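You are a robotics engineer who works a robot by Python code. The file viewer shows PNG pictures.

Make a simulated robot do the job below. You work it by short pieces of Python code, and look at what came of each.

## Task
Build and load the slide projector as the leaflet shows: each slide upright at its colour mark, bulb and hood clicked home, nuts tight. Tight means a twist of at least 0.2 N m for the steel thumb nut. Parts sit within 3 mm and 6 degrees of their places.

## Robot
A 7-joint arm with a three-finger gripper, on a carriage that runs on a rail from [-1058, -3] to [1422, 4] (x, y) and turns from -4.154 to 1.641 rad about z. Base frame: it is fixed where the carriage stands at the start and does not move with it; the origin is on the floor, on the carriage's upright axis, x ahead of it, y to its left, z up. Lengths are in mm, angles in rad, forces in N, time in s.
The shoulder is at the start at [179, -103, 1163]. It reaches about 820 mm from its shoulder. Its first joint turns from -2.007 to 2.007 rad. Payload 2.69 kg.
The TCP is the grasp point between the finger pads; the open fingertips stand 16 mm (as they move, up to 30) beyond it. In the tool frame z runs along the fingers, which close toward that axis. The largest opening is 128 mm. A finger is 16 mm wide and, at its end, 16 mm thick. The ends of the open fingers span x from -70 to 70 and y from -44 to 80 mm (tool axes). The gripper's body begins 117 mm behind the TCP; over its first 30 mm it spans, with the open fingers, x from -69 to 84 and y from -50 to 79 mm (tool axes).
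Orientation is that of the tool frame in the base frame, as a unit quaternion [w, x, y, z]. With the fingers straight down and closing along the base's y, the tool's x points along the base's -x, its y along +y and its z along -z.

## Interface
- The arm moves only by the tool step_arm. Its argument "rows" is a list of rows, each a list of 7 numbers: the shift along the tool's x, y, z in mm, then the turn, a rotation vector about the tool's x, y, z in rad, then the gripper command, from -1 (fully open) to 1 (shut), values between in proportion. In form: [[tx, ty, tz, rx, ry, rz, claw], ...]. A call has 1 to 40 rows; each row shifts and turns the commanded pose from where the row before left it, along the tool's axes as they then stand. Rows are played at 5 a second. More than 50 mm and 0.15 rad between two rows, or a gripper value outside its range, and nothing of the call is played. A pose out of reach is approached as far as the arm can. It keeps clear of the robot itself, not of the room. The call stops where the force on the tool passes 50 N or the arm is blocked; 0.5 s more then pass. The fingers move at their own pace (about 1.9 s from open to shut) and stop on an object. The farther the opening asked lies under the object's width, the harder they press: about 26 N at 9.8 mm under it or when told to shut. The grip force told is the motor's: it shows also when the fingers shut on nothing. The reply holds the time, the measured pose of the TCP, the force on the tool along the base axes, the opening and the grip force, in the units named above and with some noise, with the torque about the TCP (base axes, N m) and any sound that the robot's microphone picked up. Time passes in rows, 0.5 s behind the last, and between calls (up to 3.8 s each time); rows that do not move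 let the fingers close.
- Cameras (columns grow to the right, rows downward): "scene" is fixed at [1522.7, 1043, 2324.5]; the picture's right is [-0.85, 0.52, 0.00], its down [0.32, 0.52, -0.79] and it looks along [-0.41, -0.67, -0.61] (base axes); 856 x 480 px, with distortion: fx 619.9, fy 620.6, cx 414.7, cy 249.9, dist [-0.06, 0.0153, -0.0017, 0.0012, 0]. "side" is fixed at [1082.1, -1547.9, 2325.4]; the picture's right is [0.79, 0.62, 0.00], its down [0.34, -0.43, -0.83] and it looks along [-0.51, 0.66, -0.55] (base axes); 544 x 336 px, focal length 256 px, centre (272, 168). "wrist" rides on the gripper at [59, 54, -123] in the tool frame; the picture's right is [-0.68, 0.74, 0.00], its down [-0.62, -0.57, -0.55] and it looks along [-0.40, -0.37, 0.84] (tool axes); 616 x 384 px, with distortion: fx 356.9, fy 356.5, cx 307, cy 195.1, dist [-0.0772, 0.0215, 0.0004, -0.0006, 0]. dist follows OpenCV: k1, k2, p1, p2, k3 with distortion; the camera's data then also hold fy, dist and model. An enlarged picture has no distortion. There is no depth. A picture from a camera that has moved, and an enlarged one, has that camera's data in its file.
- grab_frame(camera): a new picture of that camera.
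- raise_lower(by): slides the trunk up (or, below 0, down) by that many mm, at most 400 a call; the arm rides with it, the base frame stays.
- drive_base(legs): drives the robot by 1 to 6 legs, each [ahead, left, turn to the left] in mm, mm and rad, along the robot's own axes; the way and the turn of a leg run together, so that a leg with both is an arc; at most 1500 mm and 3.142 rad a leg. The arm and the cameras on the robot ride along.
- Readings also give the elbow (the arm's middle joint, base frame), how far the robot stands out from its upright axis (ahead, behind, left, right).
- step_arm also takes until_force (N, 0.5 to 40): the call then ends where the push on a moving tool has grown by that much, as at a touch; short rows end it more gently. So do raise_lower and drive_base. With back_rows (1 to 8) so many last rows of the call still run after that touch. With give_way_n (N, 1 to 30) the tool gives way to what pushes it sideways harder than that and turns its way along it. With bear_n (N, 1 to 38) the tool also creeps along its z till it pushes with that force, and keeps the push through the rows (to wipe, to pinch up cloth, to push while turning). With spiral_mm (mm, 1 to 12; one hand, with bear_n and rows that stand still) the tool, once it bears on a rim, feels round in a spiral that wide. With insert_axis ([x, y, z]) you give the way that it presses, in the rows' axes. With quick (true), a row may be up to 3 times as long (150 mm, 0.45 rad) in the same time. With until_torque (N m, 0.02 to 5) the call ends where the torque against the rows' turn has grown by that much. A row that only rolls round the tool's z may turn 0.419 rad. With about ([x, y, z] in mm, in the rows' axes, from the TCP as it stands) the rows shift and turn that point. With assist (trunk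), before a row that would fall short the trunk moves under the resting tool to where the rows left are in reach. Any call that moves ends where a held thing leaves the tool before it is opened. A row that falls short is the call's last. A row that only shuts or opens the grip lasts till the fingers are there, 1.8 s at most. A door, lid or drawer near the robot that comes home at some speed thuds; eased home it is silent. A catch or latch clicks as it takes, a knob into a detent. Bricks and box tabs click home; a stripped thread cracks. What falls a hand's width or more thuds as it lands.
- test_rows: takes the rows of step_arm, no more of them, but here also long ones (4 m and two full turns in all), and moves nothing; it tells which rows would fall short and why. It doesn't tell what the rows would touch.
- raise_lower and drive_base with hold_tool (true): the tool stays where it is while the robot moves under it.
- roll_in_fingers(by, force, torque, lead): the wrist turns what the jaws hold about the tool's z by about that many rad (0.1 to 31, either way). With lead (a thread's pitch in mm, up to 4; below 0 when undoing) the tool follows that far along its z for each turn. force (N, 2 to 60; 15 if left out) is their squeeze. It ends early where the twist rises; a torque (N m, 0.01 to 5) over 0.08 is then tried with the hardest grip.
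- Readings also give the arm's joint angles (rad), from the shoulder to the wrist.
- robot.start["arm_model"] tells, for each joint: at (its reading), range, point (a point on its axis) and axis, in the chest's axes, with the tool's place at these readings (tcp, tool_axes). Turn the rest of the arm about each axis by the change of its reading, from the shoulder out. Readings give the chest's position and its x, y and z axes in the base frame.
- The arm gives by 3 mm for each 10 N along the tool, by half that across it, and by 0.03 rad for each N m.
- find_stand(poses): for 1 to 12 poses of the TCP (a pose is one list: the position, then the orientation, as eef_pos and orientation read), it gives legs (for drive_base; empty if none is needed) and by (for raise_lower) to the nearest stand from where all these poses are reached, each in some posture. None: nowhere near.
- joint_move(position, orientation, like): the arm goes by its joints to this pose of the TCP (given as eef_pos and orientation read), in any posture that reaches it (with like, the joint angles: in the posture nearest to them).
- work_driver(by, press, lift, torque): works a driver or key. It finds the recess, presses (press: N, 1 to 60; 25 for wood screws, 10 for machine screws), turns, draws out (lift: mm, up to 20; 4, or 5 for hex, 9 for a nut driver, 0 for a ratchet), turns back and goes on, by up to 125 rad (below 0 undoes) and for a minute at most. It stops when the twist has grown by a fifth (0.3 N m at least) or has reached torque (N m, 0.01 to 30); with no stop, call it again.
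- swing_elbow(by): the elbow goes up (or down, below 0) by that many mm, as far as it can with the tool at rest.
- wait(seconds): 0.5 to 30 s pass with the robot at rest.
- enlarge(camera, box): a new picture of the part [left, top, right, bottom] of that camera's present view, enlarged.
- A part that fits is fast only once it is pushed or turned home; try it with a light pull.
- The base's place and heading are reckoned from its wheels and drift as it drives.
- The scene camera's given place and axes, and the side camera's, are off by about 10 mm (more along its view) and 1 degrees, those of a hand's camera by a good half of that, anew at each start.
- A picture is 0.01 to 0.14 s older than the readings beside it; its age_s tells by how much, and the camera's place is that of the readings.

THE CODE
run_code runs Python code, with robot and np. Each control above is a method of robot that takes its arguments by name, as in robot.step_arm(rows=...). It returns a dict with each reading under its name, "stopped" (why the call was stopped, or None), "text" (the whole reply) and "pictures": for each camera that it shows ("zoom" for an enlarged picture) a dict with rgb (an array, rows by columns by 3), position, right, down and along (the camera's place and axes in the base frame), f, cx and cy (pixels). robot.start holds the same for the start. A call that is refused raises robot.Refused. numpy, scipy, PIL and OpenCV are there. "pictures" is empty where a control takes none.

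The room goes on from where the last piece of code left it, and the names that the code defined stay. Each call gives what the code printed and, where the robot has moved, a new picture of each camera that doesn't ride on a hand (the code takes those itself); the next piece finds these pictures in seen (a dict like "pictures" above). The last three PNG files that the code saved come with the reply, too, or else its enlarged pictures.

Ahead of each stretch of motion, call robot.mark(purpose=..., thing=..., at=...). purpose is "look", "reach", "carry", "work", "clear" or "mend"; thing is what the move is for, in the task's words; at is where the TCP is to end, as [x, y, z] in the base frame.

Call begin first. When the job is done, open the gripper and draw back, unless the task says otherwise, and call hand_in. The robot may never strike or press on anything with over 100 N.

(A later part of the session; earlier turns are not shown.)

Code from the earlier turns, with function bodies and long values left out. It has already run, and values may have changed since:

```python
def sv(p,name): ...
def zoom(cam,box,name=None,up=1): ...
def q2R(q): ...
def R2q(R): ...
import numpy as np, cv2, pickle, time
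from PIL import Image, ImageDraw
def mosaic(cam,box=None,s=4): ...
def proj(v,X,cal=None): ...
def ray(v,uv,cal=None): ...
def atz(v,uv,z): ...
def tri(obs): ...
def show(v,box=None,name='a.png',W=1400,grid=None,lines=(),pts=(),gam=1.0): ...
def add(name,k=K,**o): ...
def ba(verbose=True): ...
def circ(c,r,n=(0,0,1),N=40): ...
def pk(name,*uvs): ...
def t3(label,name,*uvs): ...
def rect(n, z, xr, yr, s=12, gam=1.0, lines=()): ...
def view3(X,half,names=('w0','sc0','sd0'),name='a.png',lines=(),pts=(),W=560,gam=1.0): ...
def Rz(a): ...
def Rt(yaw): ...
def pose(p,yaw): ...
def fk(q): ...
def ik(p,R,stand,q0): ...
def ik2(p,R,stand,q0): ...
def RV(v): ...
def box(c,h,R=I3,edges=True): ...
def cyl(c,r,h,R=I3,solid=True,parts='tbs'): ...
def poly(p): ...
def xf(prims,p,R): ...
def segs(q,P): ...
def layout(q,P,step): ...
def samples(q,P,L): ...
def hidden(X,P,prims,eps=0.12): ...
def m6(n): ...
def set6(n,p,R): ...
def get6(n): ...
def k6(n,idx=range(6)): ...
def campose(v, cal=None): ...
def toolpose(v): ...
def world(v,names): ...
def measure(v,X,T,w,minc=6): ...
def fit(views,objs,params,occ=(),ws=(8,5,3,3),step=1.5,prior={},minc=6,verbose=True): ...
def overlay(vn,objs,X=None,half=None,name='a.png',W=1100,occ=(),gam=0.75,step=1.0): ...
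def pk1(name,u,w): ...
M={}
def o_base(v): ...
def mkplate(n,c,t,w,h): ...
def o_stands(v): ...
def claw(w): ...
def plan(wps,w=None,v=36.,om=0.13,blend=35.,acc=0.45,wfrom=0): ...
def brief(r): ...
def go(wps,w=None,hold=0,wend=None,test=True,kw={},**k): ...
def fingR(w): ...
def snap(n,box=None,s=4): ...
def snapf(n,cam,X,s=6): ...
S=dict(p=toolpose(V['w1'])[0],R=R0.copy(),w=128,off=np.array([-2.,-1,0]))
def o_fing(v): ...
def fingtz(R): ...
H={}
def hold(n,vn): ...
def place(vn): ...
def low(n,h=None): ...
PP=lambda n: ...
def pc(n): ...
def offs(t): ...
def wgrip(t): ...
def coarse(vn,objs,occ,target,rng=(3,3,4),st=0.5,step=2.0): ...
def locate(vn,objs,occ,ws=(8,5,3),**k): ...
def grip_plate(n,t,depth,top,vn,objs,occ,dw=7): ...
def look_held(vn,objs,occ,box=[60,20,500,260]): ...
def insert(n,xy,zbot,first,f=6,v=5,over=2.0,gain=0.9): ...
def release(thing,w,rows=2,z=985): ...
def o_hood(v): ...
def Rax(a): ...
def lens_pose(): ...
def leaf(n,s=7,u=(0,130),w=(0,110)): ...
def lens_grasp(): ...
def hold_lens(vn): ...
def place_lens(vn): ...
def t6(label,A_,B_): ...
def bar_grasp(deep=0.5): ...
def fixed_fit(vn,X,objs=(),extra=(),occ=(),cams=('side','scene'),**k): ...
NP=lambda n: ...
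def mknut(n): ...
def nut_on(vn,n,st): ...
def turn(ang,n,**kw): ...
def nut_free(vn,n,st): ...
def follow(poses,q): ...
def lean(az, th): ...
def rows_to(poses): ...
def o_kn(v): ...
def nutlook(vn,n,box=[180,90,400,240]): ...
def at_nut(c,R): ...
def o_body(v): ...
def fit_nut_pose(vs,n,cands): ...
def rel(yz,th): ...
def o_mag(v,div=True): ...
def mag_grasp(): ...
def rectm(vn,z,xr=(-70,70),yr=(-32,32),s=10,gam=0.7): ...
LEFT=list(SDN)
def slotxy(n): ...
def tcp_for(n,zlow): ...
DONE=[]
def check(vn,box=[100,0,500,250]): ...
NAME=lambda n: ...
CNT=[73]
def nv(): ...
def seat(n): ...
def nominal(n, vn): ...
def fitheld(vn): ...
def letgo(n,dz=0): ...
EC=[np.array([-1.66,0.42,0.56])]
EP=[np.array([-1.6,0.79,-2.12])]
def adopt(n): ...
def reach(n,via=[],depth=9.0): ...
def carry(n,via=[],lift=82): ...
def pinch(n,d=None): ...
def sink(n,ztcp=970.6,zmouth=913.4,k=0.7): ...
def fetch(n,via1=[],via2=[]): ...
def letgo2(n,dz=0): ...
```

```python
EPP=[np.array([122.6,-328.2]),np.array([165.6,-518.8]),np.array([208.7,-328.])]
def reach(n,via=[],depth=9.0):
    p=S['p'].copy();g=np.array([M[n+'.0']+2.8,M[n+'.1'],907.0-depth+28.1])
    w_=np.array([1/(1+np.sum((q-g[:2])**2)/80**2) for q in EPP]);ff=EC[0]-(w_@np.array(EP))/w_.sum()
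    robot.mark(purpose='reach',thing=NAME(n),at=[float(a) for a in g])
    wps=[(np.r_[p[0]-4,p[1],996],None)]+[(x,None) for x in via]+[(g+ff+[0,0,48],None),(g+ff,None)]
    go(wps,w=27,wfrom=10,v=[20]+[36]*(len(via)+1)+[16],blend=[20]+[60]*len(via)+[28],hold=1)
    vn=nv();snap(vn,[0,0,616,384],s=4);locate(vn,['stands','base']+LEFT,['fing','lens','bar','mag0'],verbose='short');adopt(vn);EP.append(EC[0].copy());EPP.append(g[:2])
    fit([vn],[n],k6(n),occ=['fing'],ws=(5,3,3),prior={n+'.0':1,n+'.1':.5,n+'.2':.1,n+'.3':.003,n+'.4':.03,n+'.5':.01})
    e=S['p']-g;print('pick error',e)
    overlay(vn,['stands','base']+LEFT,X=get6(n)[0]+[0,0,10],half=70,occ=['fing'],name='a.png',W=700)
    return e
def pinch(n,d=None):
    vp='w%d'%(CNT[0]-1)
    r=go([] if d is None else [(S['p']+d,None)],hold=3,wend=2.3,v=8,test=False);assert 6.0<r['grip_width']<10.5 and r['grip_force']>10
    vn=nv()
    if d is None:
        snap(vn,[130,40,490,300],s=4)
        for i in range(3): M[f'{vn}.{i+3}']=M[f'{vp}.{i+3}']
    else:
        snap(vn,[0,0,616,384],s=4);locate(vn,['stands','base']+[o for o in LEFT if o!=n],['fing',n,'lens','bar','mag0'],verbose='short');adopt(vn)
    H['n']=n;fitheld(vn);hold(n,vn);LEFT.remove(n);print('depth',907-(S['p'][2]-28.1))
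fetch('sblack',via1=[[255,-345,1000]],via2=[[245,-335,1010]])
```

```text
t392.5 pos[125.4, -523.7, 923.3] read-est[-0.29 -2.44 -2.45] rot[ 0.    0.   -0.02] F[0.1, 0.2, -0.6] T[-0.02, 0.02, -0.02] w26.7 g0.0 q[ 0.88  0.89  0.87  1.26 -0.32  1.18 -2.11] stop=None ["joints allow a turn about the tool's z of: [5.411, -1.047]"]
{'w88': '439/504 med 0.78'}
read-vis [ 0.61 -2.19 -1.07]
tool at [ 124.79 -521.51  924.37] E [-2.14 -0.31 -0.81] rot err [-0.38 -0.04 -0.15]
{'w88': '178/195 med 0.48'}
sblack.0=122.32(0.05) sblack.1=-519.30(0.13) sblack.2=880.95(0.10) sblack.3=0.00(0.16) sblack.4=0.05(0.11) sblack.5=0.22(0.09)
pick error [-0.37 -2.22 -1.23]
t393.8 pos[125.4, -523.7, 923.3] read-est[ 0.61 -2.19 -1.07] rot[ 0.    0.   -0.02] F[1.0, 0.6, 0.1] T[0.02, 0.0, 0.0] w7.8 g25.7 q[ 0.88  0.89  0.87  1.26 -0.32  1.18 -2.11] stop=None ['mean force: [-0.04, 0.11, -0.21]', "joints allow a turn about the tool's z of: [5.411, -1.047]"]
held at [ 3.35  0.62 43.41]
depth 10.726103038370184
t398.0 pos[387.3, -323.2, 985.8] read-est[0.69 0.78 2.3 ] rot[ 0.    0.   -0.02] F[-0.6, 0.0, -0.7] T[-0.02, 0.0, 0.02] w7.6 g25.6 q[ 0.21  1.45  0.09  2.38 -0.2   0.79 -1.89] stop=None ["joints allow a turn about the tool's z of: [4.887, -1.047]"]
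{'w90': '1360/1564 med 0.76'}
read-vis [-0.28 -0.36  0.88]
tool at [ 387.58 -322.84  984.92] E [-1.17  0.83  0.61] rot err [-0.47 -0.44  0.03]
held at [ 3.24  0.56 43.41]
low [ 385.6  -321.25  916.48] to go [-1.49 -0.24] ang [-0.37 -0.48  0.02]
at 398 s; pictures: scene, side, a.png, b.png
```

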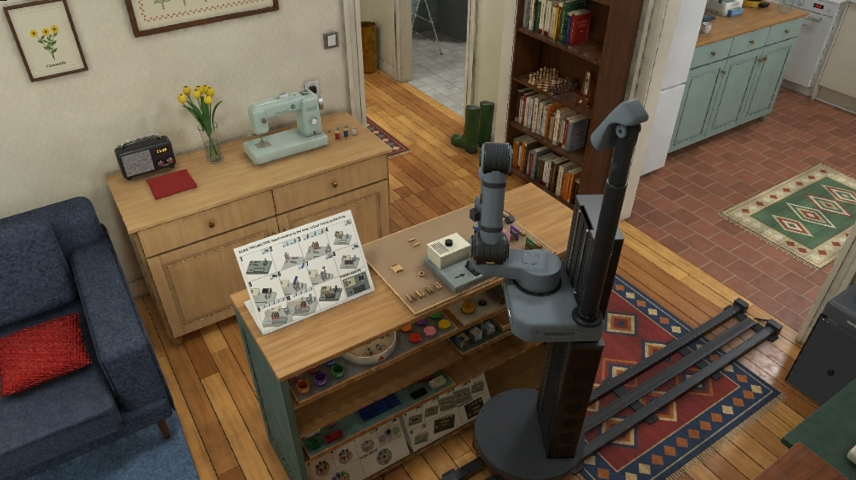

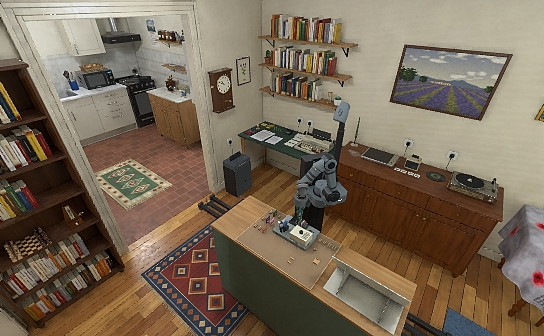

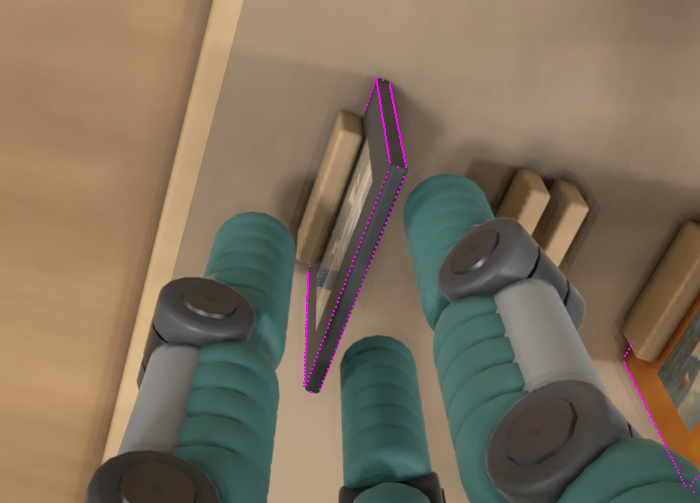

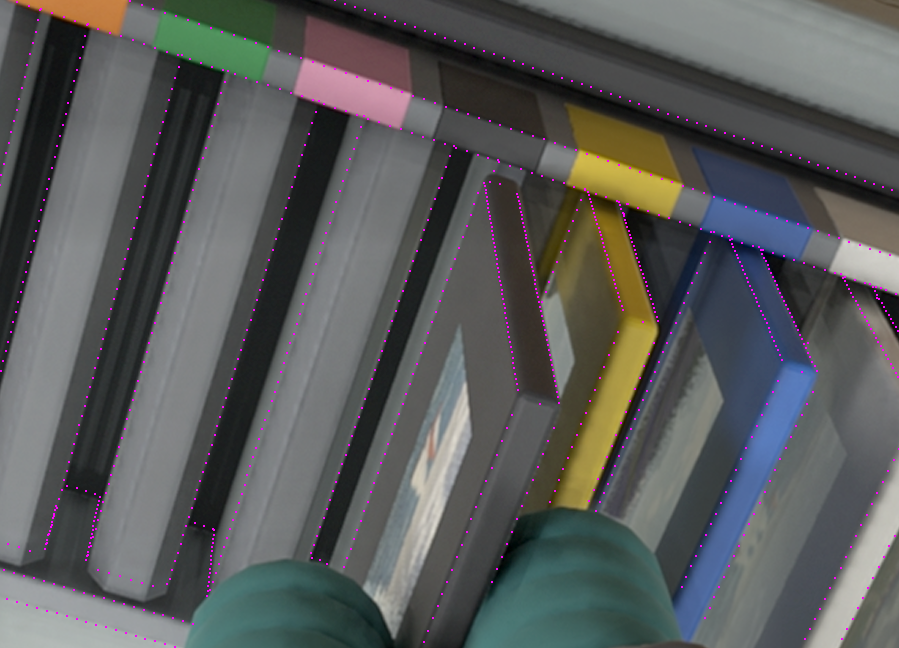

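```python
print(m6('sblack'))
M['sblack.1']+=0.5;M['sblack.3']=0.0
print(low('sblack'))
a=overlay('w90',['mag','sblack'],X=low('sblack')+[0,25,0],half=8,occ=['fing'],name=None,W=600,gam=0.55)
b=overlay('w90',['mag','sblack'],X=low('sblack')+[0,25,50],half=8,occ=['fing'],name=None,W=600,gam=0.55)
im=Image.new('RGB',(1200,a.size[1]));im.paste(a,(0,0));im.paste(b,(600,0));im.save('b.png')
```

```text
[ 385.39 -321.09  941.48   -0.01   -0.01    0.  ]
[ 385.6  -320.59  916.48]
at 398 s; pictures: b.png
```

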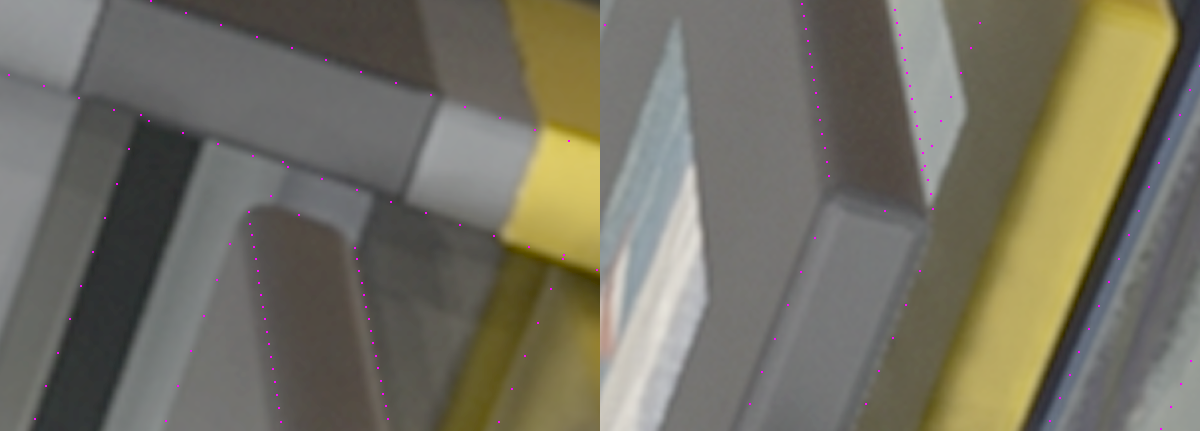

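```python
M['sblack.0']-=0.15;hold('sblack','w90')
r=sink('sblack',k=0.0)
```

```text
held at [ 3.62  0.92 43.4 ]
d [-1.34 -0.9 ] dE [-0.46 -0.29 -0.22]
t399.5 pos[386.1, -323.9, 971.5] read-est[-0.13 -0.16  0.73] rot[ 0.    0.   -0.02] F[0.4, -0.1, -1.4] T[-0.01, 0.0, -0.02] w7.6 g25.8 q[ 0.21  1.46  0.13  2.4  -0.18  0.7  -1.87] stop=None ["joints allow a turn about the tool's z of: [4.887, -1.222]"]
{'w91': '1183/1520 med 0.75'}
read-vis [ 0.13 -0.16  1.4 ]
tool at [ 385.97 -323.74  970.1 ] E [-1.44  0.82 -0.06] rot err [-0.42 -0.22 -0.01]
held at [ 3.27  0.89 43.41]
low [ 384.   -321.75  901.67] to go [0.1  0.27] ang [-0.24 -0.6   0.02]
tip above neighbour 1.7029426653567725
at 400 s; pictures: scene, side, b.png
```

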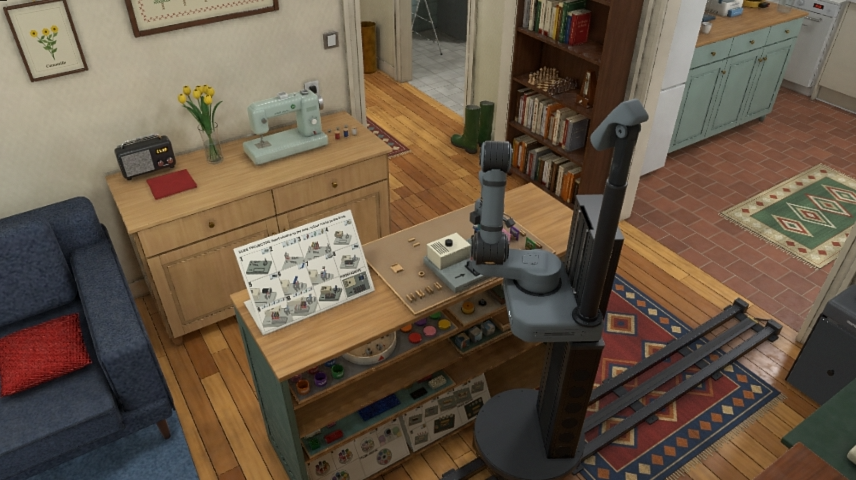

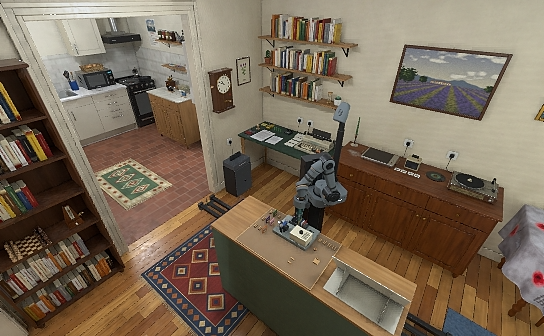

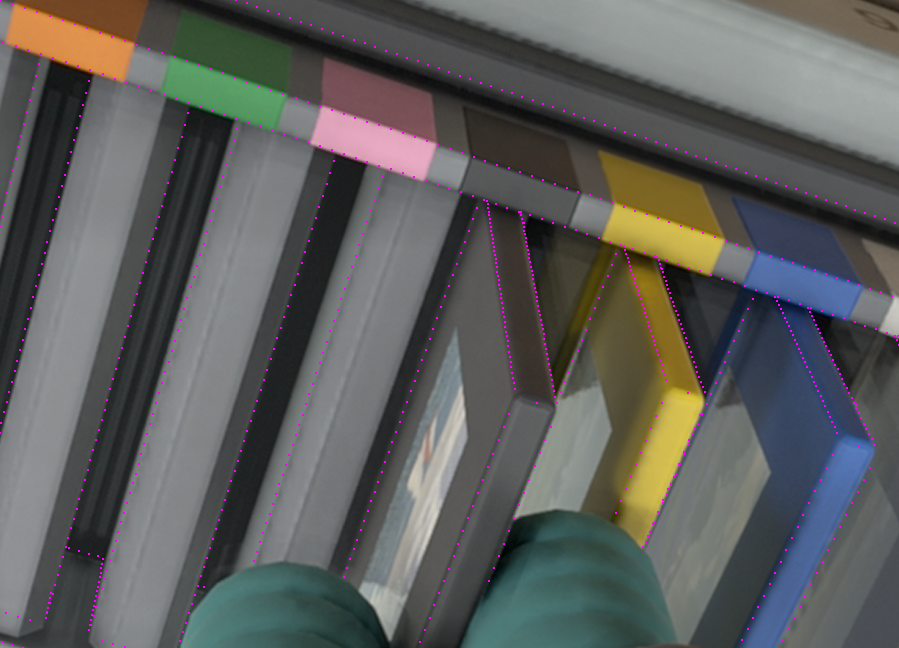

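```python
letgo2('sblack')
```

```text
t400.3 pos[386.2, -323.8, 971.6] read-est[ 0.23 -0.06  1.5 ] rot[ 0.    0.   -0.02] F[-0.6, 0.6, -0.3] T[-0.05, 0.01, -0.01] w16.8 g0.1 q[ 0.21  1.46  0.13  2.4  -0.18  0.7  -1.88] stop=None ['mean force: [0.35, -0.16, -0.14]', "joints allow a turn about the tool's z of: [4.887, -1.222]"]
{'w92': '975/1181 med 0.76'}
read-vis [ 0.23 -0.05  1.33]
tool at [ 385.97 -323.75  970.27] E [-1.44  0.81  0.11] rot err [-0.35 -0.24  0.  ]
{'w92': '96/100 med 0.81'}
sblack.0=384.23(0.21) sblack.1=-321.37(0.27) sblack.2=914.28(1.20) sblack.3=0.01(0.17) sblack.4=-0.66(0.49) sblack.5=-0.27(0.18)
at 400 s; pictures: scene, side, b.png
```

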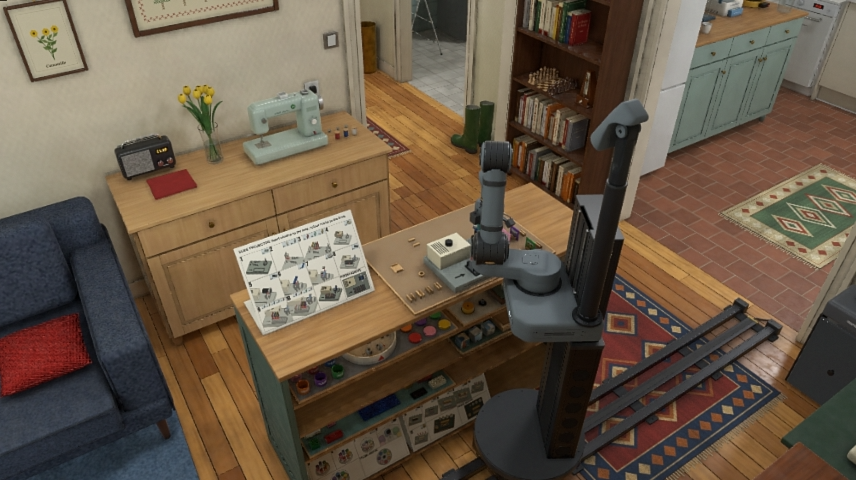

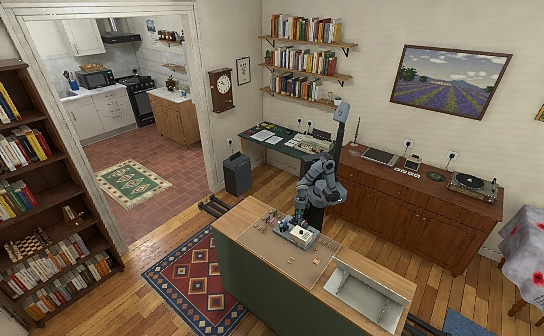

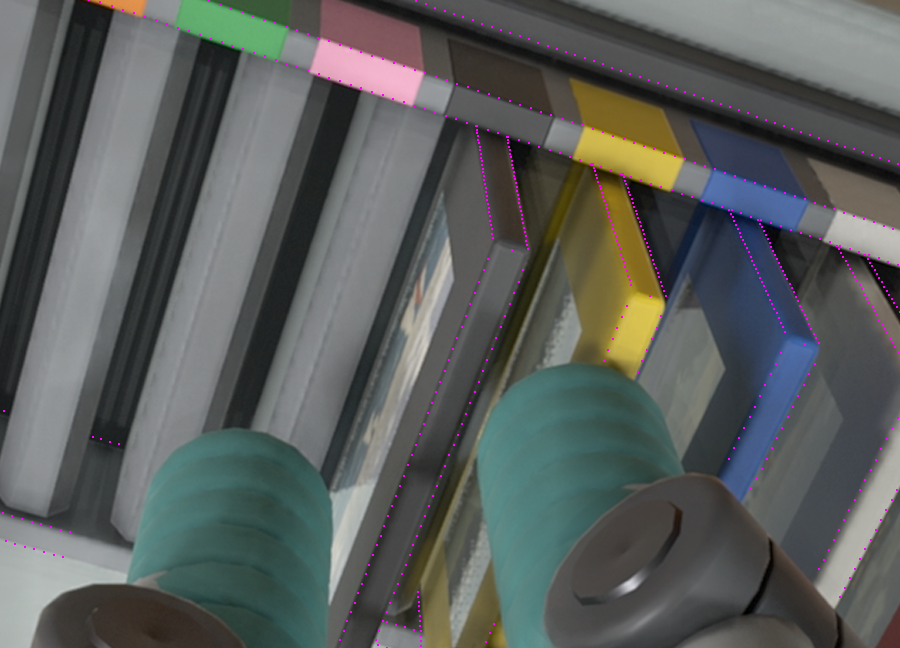

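```python
fetch('spink',via1=[[265,-340,1000]],via2=[[262,-330,1010]])
```

```text
t403.2 pos[209.1, -422.3, 925.5] read-est[-2.5   1.17 -0.93] rot[ 0.    0.   -0.02] F[0.3, 0.0, -0.1] T[0.01, 0.03, 0.01] w26.7 g0.1 q[ 0.52  1.34  0.64  1.78 -0.22  0.84 -2.09] stop=None ["joints allow a turn about the tool's z of: [5.061, -1.047]"]
{'w93': '498/679 med 0.59'}
read-vis [-0.92  0.48  0.76]
tool at [ 210.02 -422.78  924.74] E [-3.02  1.5  -1.58] rot err [-0.31 -0.12 -0.26]
{'w93': '151/195 med 0.33'}
spink.0=208.74(0.06) spink.1=-423.33(0.14) spink.2=881.60(0.10) spink.3=0.01(0.16) spink.4=0.02(0.14) spink.5=0.08(0.11)
pick error [-1.51  0.53 -0.86]
t404.5 pos[209.6, -422.4, 925.4] read-est[-0.42  0.38  0.66] rot[ 0.    0.   -0.02] F[1.0, -0.7, 1.5] T[-0.02, -0.05, -0.04] w7.7 g26.0 q[ 0.52  1.34  0.64  1.78 -0.22  0.84 -2.09] stop=None ['mean force: [0.59, -0.02, 0.06]', "joints allow a turn about the tool's z of: [5.061, -0.873]"]
held at [ 2.27 -1.69 43.14]
depth 10.357187130948432
t408.1 pos[372.7, -322.0, 984.9] read-est[-0.31 -2.03  2.69] rot[ 0.    0.   -0.02] F[-0.3, -0.5, 0.2] T[0.02, 0.02, -0.03] w7.3 g25.5 q[ 0.19  1.53  0.13  2.35 -0.2   0.76 -1.94] stop=None ["joints allow a turn about the tool's z of: [4.887, -1.047]"]
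{'w95': '1378/1656 med 0.80'}
read-vis [-1.6  -0.91  1.4 ]
tool at [ 374.3  -321.09  983.5 ] E [-1.73  0.38 -0.29] rot err [-0.4  -0.32  0.03]
held at [ 2.19 -1.78 43.15]
low [ 371.99 -321.97  915.34] to go [-0.49  0.49] ang [-0.31 -0.55  0.05]
at 408 s; pictures: scene, side, a.png, b.png
```

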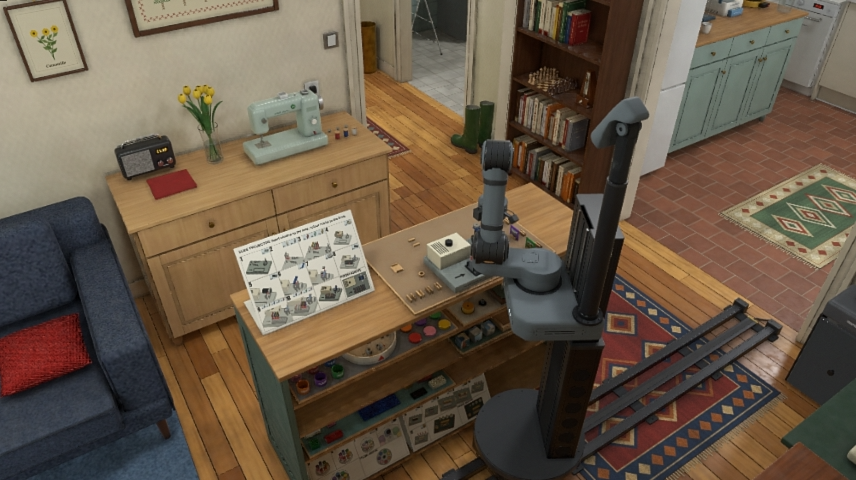

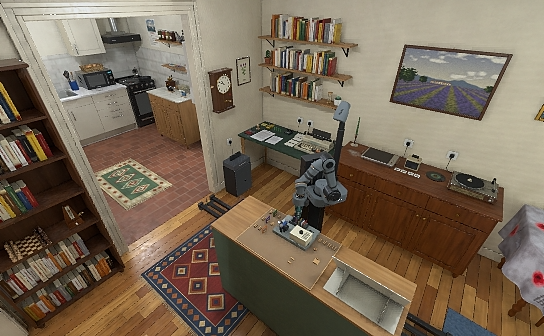

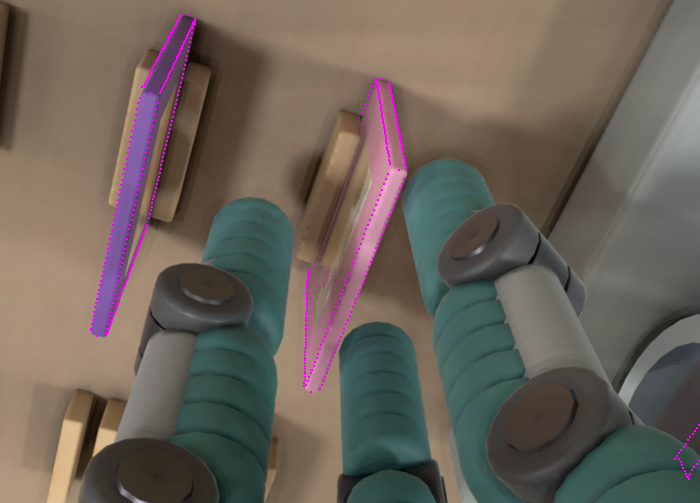

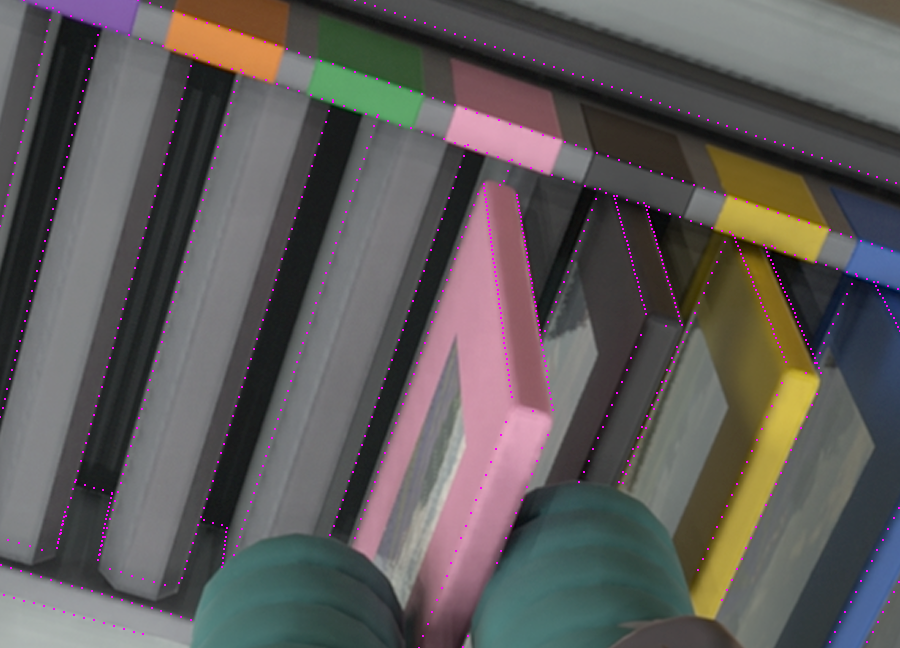

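```python
M['spink.1']+=0.15
r=sink('spink',k=0.7)
```

```text
d [-0.59  0.19] dE [0.14 0.22 0.6 ]
t409.8 pos[373.1, -322.4, 969.2] read-est[-0.62 -1.5  -0.92] rot[ 0.    0.   -0.02] F[0.0, 0.6, -0.1] T[-0.01, 0.0, 0.01] w7.3 g25.6 q[ 0.18  1.54  0.18  2.37 -0.17  0.68 -1.92] stop=None ["joints allow a turn about the tool's z of: [4.887, -1.047]"]
{'w96': '1328/1583 med 0.88'}
read-vis [-1.16 -0.6   0.1 ]
tool at [ 374.26 -321.8   969.1 ] E [-1.18 -0.52 -1.32] rot err [-0.46 -0.3   0.  ]
held at [ 2.21 -1.79 43.15]
low [ 371.89 -322.66  900.94] to go [-0.38  1.17] ang [-0.15 -0.49  0.03]
tip above neighbour 0.6961129938083559
at 410 s; pictures: scene, side, b.png
```

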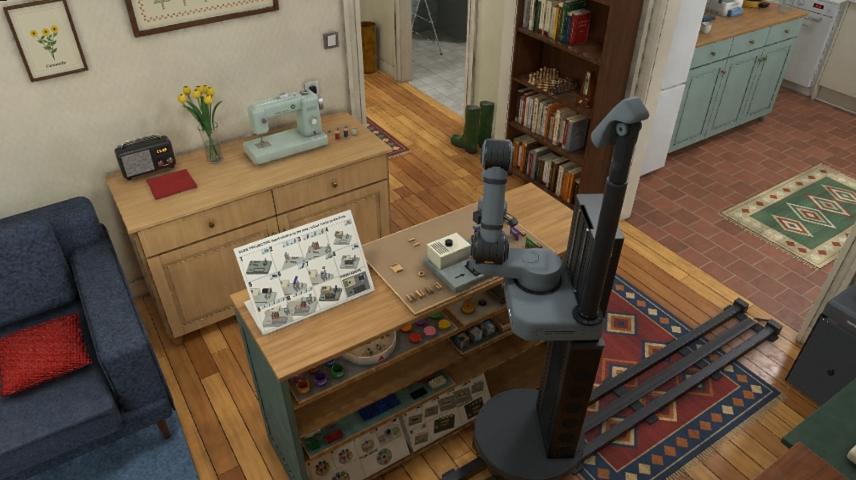

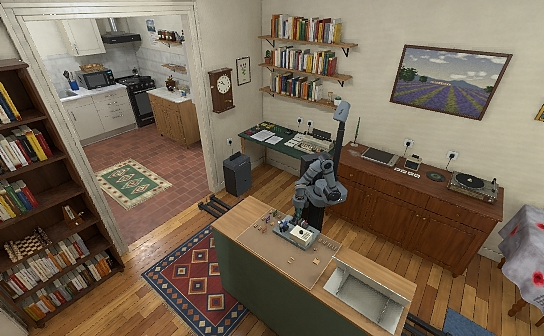

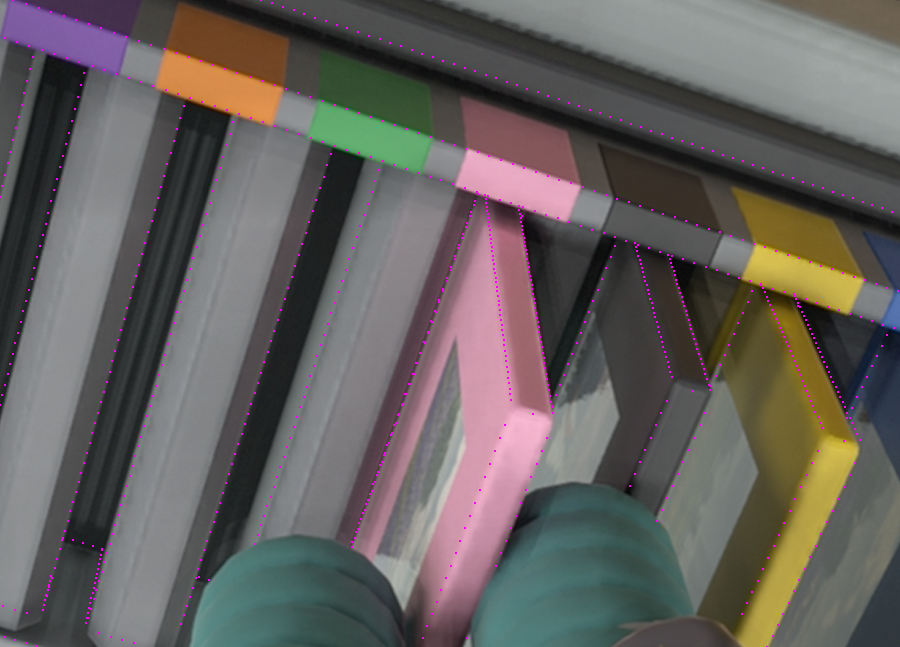

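```python
print(fingtz(11.7),fingtz(16.5))
def letgo3(n,up=0):
    robot.mark(purpose='clear',thing=NAME(n),at=[float(S['p'][0]),float(S['p'][1]),996.])
    go([(S['p']+[0,0,up],None)] if up else [],w=17,hold=1 if up else 2,wend=17,test=False,v=3);H.clear();seat(n)
    vn=nv();snap(vn,[100,0,500,250],s=4)
    locate(vn,['base','hood','mag0'],['fing','lens','bar']+DONE,verbose='short');adopt(vn)
    fit([vn],[n],k6(n),occ=['fing','mag0']+DONE,ws=(8,5,3,3),prior={n+'.0':.5,n+'.1':.3,n+'.2':3,n+'.3':.003,n+'.4':.03,n+'.5':.005});M[n+'.2']=915.0
    overlay(vn,['mag0']+DONE,X=get6(n)[0]+[0,12,10],half=40,occ=['fing'],name='b.png',W=900)
letgo3('spink',up=1.5 if fingtz(16.5)-fingtz(11.7)>0.3 else 0)
```

```text
27.949357189623314 28.936616318554286
t410.7 pos[373.0, -322.8, 973.1] read-est[-1.26 -1.    2.5 ] rot[ 0.    0.   -0.02] F[0.9, -0.1, -0.4] T[0.0, -0.01, 0.05] w16.9 g0.1 q[ 0.18  1.54  0.17  2.37 -0.18  0.69 -1.92] stop=None ["joints allow a turn about the tool's z of: [4.887, -1.047]"]
{'w97': '1013/1148 med 0.77'}
read-vis [-0.45 -1.4   1.6 ]
tool at [ 373.45 -321.4   971.5 ] E [-2.   -0.12 -0.41] rot err [-0.38 -0.24 -0.05]
{'w97': '83/102 med 0.32'}
spink.0=371.12(0.19) spink.1=-321.63(0.27) spink.2=917.93(1.03) spink.3=-0.01(0.17) spink.4=-0.13(0.38) spink.5=0.33(0.16)
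at 411 s; pictures: scene, side, b.png
```

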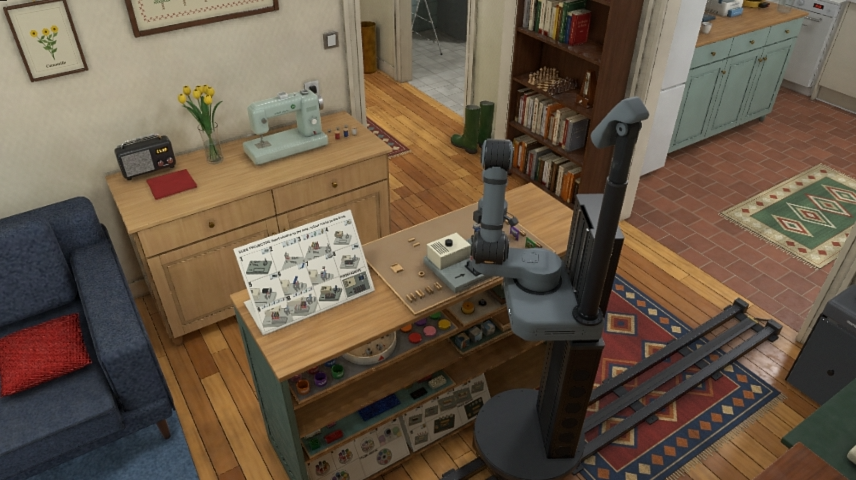

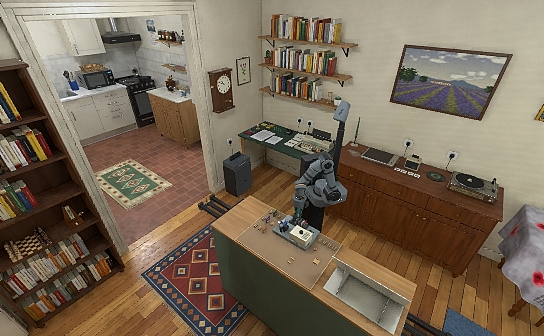

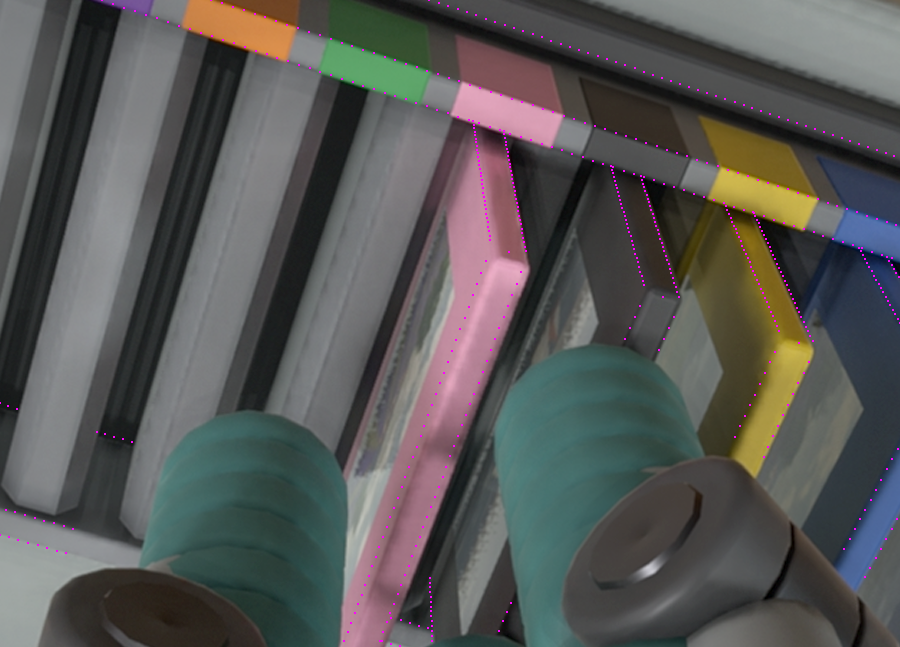

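```python
M['spink.1']=-322.3
fetch('sgreen')
```

```text
t413.4 pos[167.0, -328.9, 927.8] read-est[-0.96  0.3   1.14] rot[ 0.08 -0.14 -0.27] F[-1.0, -0.1, 0.6] T[0.0, 0.01, 0.01] w26.8 g0.1 q[ 0.63  1.5   0.55  1.97 -0.19  0.73 -2.34] stop=None ["joints allow a turn about the tool's z of: [5.236, -0.698]"]
{'w98': '365/813 med 0.53'}
read-vis [ 0.72 -1.73  0.73]
tool at [ 166.28 -327.17  927.07] E [-3.68  1.92 -0.  ] rot err [-0.28 -0.12 -0.16]
{'w98': '142/195 med 0.51'}
sgreen.0=165.59(0.06) sgreen.1=-328.36(0.15) sgreen.2=881.50(0.10) sgreen.3=0.03(0.16) sgreen.4=-0.01(0.13) sgreen.5=0.31(0.11)
pick error [-2.13  0.99  1.47]
t415.2 pos[167.7, -329.2, 925.1] read-est[-0.5  -1.44 -0.5 ] rot[-0.08  0.14 -0.02] F[0.2, 0.5, -1.0] T[-0.03, 0.05, 0.0] w8.3 g25.9 q[ 0.62  1.51  0.54  1.98 -0.18  0.72 -2.33] stop=None ['mean force: [-0.31, 0.04, 0.06]', "joints allow a turn about the tool's z of: [5.236, -0.698]"]
{'w99': '288/667 med 0.49'}
read-vis [-1.81 -1.35 -1.42]
tool at [ 169.51 -327.85  926.52] E [-2.38  1.83  0.92] rot err [-0.22  0.06 -0.25]
held at [ 1.97 -2.03 45.03]
depth 8.57607036151171
t418.4 pos[359.7, -321.7, 987.7] read-est[-1.41 -2.49  1.07] rot[ 0.03  0.11 -0.13] F[0.3, -0.2, -1.5] T[0.02, 0.0, -0.03] w7.4 g25.9 q[ 0.26  1.5   0.12  2.36 -0.2   0.78 -1.98] stop=None ["joints allow a turn about the tool's z of: [4.887, -1.047]"]
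{'w100': '1417/1709 med 0.84'}
read-vis [-0.56 -1.55  0.9 ]
tool at [ 360.26 -320.15  986.8 ] E [-3.23  0.89  1.09] rot err [-0.44 -0.33 -0.02]
held at [ 2.27 -1.72 45.03]
low [ 357.81 -320.78  916.76] to go [ 1.19 -0.7 ] ang [ 0.14 -0.27 -0.  ]
at 418 s; pictures: scene, side, a.png, b.png
```

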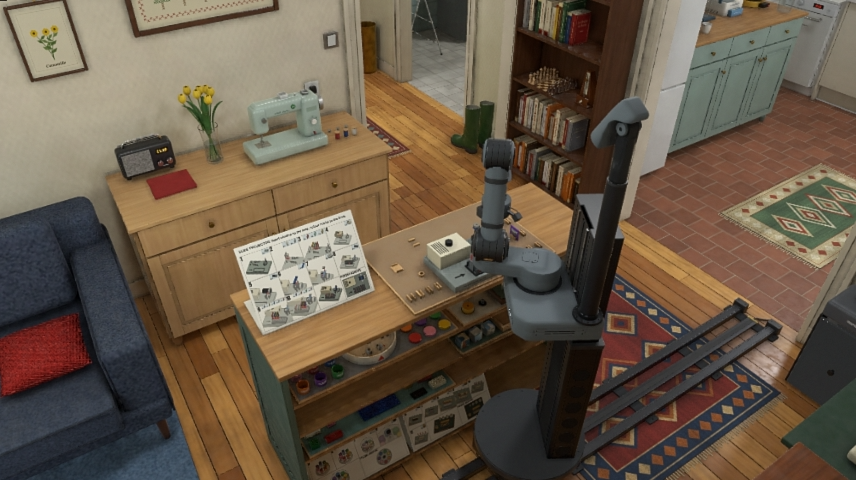

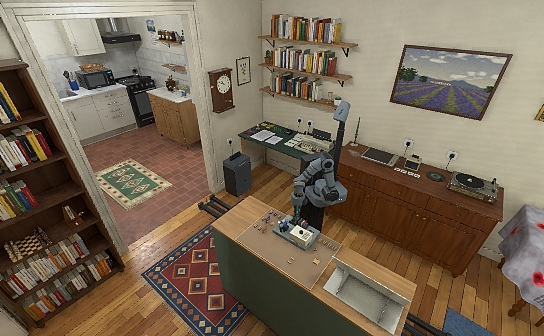

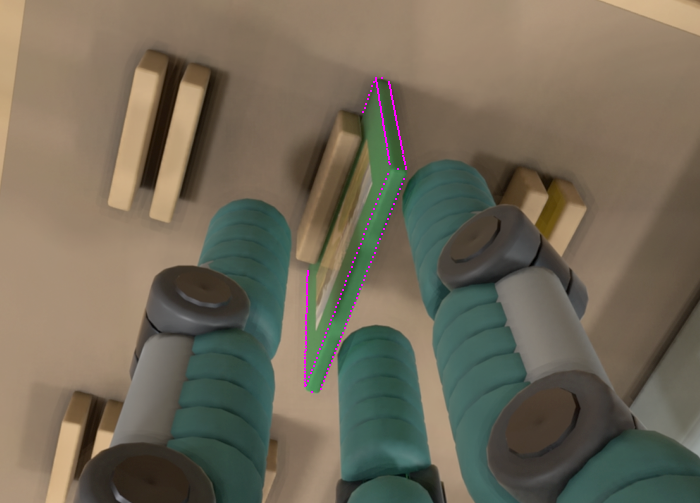

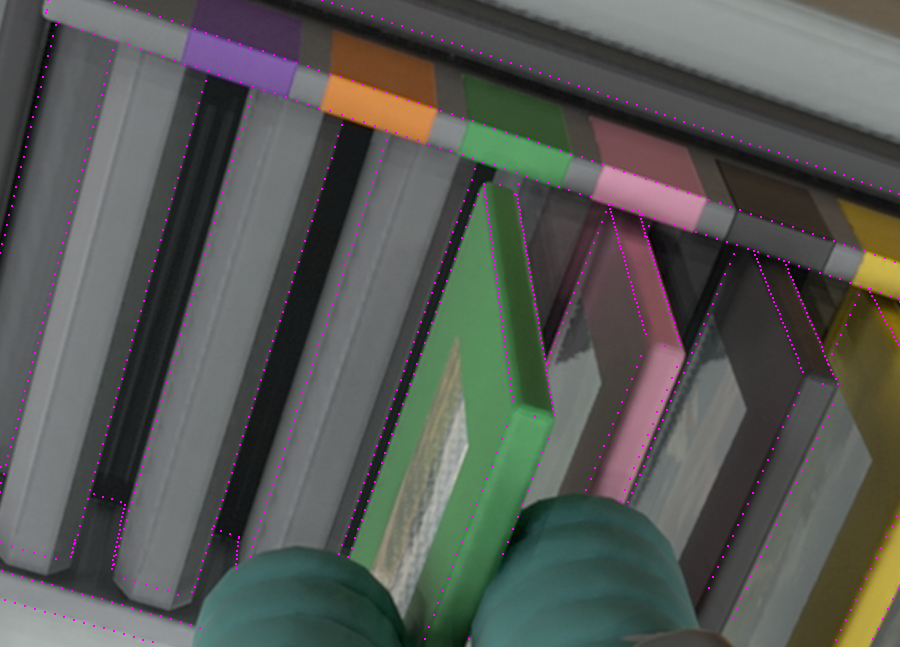

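```python
r=sink('sgreen',k=0.5,ztcp=971.0)
```

```text
d [ 0.34 -0.46] dE [ 1.71 -0.48 -1.06]
t420.0 pos[361.8, -323.2, 969.6] read-est[ 1.2  -2.59 -2.25] rot[ 0.03  0.11 -0.13] F[0.0, -0.1, 0.2] T[-0.01, 0.01, 0.04] w7.4 g25.6 q[ 0.24  1.51  0.17  2.38 -0.18  0.68 -1.95] stop=None ["joints allow a turn about the tool's z of: [4.887, -1.047]"]
{'w101': '1310/1643 med 0.82'}
read-vis [-0.45 -1.16  0.35]
tool at [ 362.25 -322.04  969.25] E [-1.57 -0.54 -1.5 ] rot err [-0.46 -0.34 -0.02]
held at [ 2.29 -1.62 45.03]
low [ 359.86 -322.73  899.21] to go [-0.85  1.25] ang [-0.16 -0.3  -0.  ]
tip above neighbour 0.8512856113586622
at 420 s; pictures: scene, side, b.png
```

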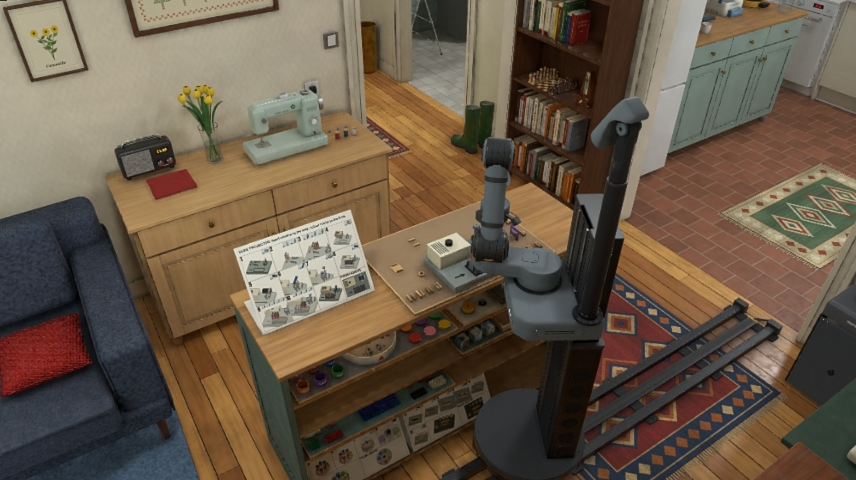

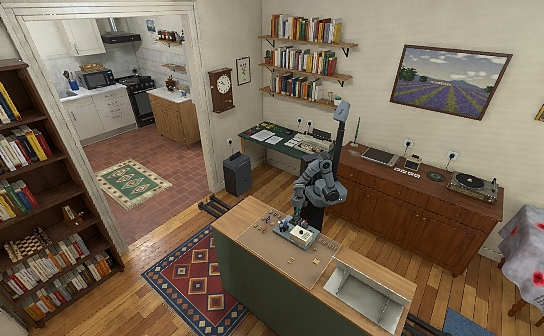

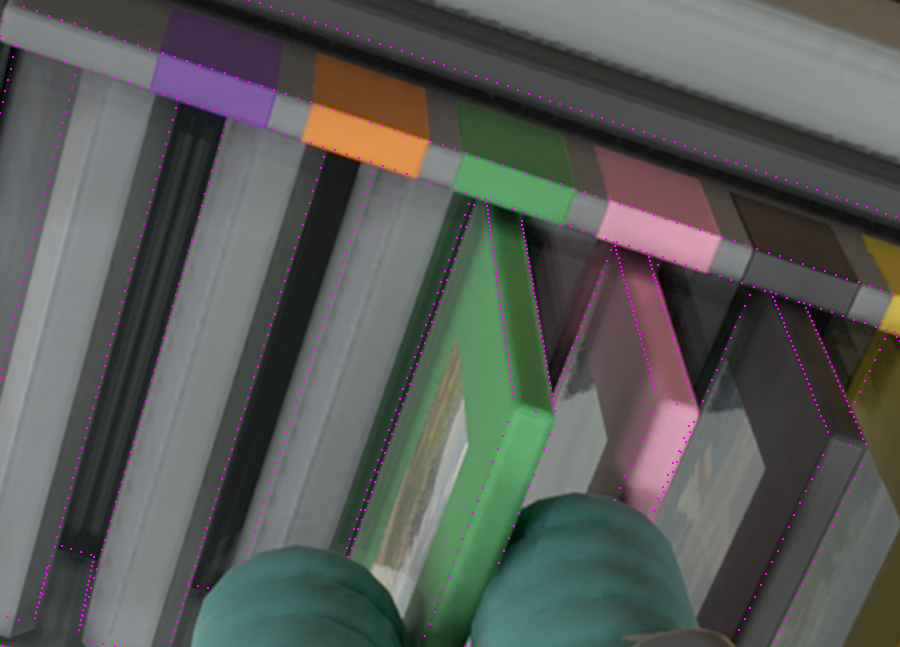

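```python
letgo3('sgreen',up=1.5)
```

```text
t421.0 pos[359.9, -322.4, 973.0] read-est[-2.35 -0.36  2.25] rot[ 0.03  0.11 -0.02] F[0.3, 0.4, 0.3] T[0.0, 0.02, -0.02] w16.9 g0.2 q[ 0.25  1.51  0.16  2.38 -0.18  0.69 -1.96] stop=None ["joints allow a turn about the tool's z of: [4.887, -1.047]"]
{'w102': '891/993 med 0.83'}
read-vis [-2.29 -1.34  0.32]
tool at [ 362.19 -321.06  972.68] E [-1.64  0.44  0.43] rot err [-0.12 -0.06 -0.05]
{'w102': '92/95 med 0.38'}
sgreen.0=359.37(0.19) sgreen.1=-321.37(0.27) sgreen.2=914.80(1.06) sgreen.3=-0.01(0.17) sgreen.4=-0.37(0.39) sgreen.5=-0.00(0.16)
at 421 s; pictures: scene, side, b.png
```

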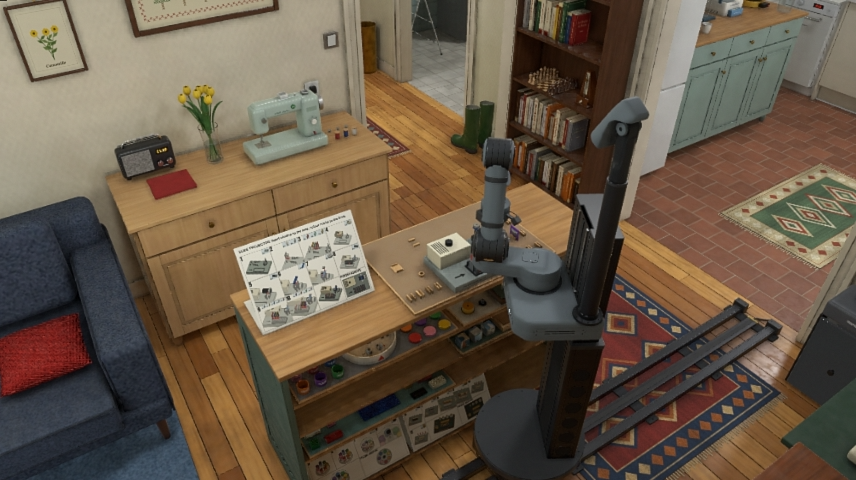

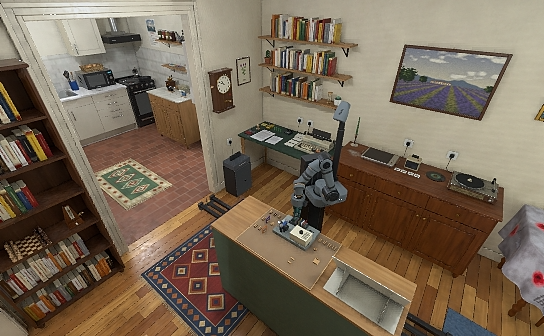

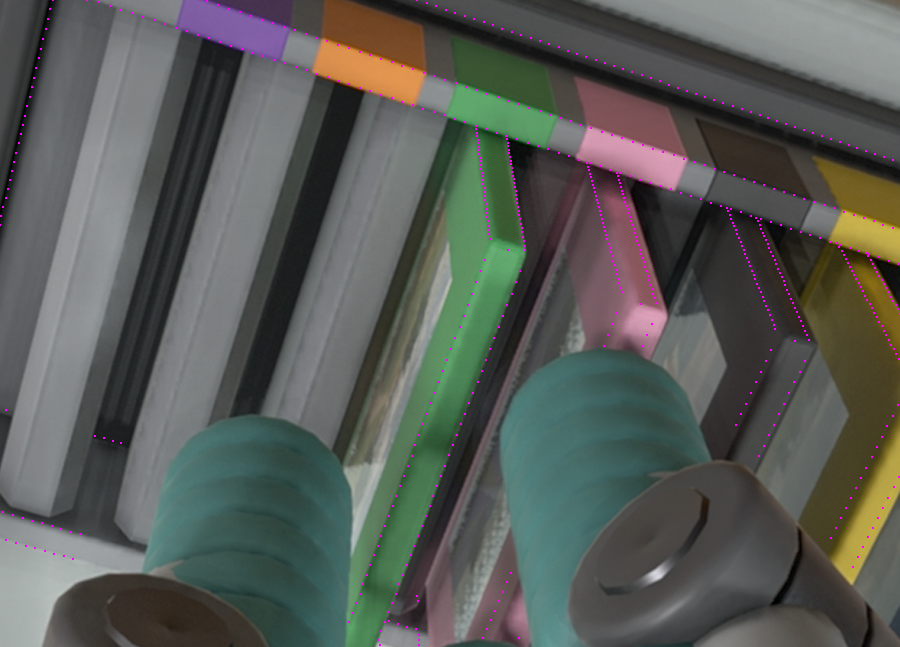

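```python
fetch('sorange',via1=[[245,-345,1000]],via2=[[232,-332,1010]])
```

```text
t424.1 pos[211.6, -521.6, 926.8] read-est[-0.54 -2.22  0.47] rot[ 0.03  0.11 -0.02] F[0.3, -0.1, -0.5] T[0.0, 0.02, -0.02] w26.5 g0.0 q[ 0.64  1.03  0.79  1.46 -0.28  1.04 -1.97] stop=None ["joints allow a turn about the tool's z of: [5.061, -1.047]"]
{'w103': '197/240 med 0.33'}
read-vis [-0.15 -2.08 -0.46]
tool at [ 211.75 -519.52  927.26] E [-2.03  0.3   1.36] rot err [-0.22 -0.07 -0.19]
{'w103': '154/195 med 0.31'}
sorange.0=208.73(0.06) sorange.1=-518.48(0.14) sorange.2=881.84(0.10) sorange.3=-0.02(0.16) sorange.4=0.04(0.13) sorange.5=0.04(0.10)
pick error [ 0.19 -1.01  1.66]
t425.3 pos[210.5, -520.3, 924.5] read-est[-1.07 -1.39 -1.1 ] rot[ 0.03  0.11 -0.02] F[0.0, 0.1, 0.5] T[0.01, -0.04, -0.03] w8.2 g26.1 q[ 0.64  1.03  0.79  1.47 -0.28  1.03 -1.97] stop=None ['mean force: [0.27, -0.19, -0.19]', "joints allow a turn about the tool's z of: [5.061, -1.047]"]
{'w104': '52/66 med 0.05'}
read-vis [-3.51 -0.76  2.45]
tool at [ 214.01 -519.54  922.05] E [ 0.41 -0.32 -2.19] rot err [-0.27 -0.06 -0.09]
held at [ 2.27 -1.18 40.2 ]
depth 13.050561819358563
t429.3 pos[348.3, -321.9, 981.7] read-est[-2.99  0.44  3.23] rot[ 0.03  0.11 -0.02] F[-0.5, -0.4, 0.2] T[0.01, 0.0, 0.01] w7.7 g25.9 q[ 0.3   1.49  0.14  2.37 -0.19  0.74 -2.  ] stop=None ["joints allow a turn about the tool's z of: [4.887, -1.047]"]
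{'w105': '1467/1769 med 1.03'}
read-vis [-0.77 -0.91  1.62]
tool at [ 349.07 -320.99  980.08] E [-1.81  1.03 -0.58] rot err [-0.5  -0.37 -0.  ]
held at [ 3.43 -0.62 40.2 ]
low [ 346.29 -320.15  914.86] to go [ 0.11 -1.33] ang [ 0.03 -0.56 -0.01]
at 429 s; pictures: scene, side, a.png, b.png
```

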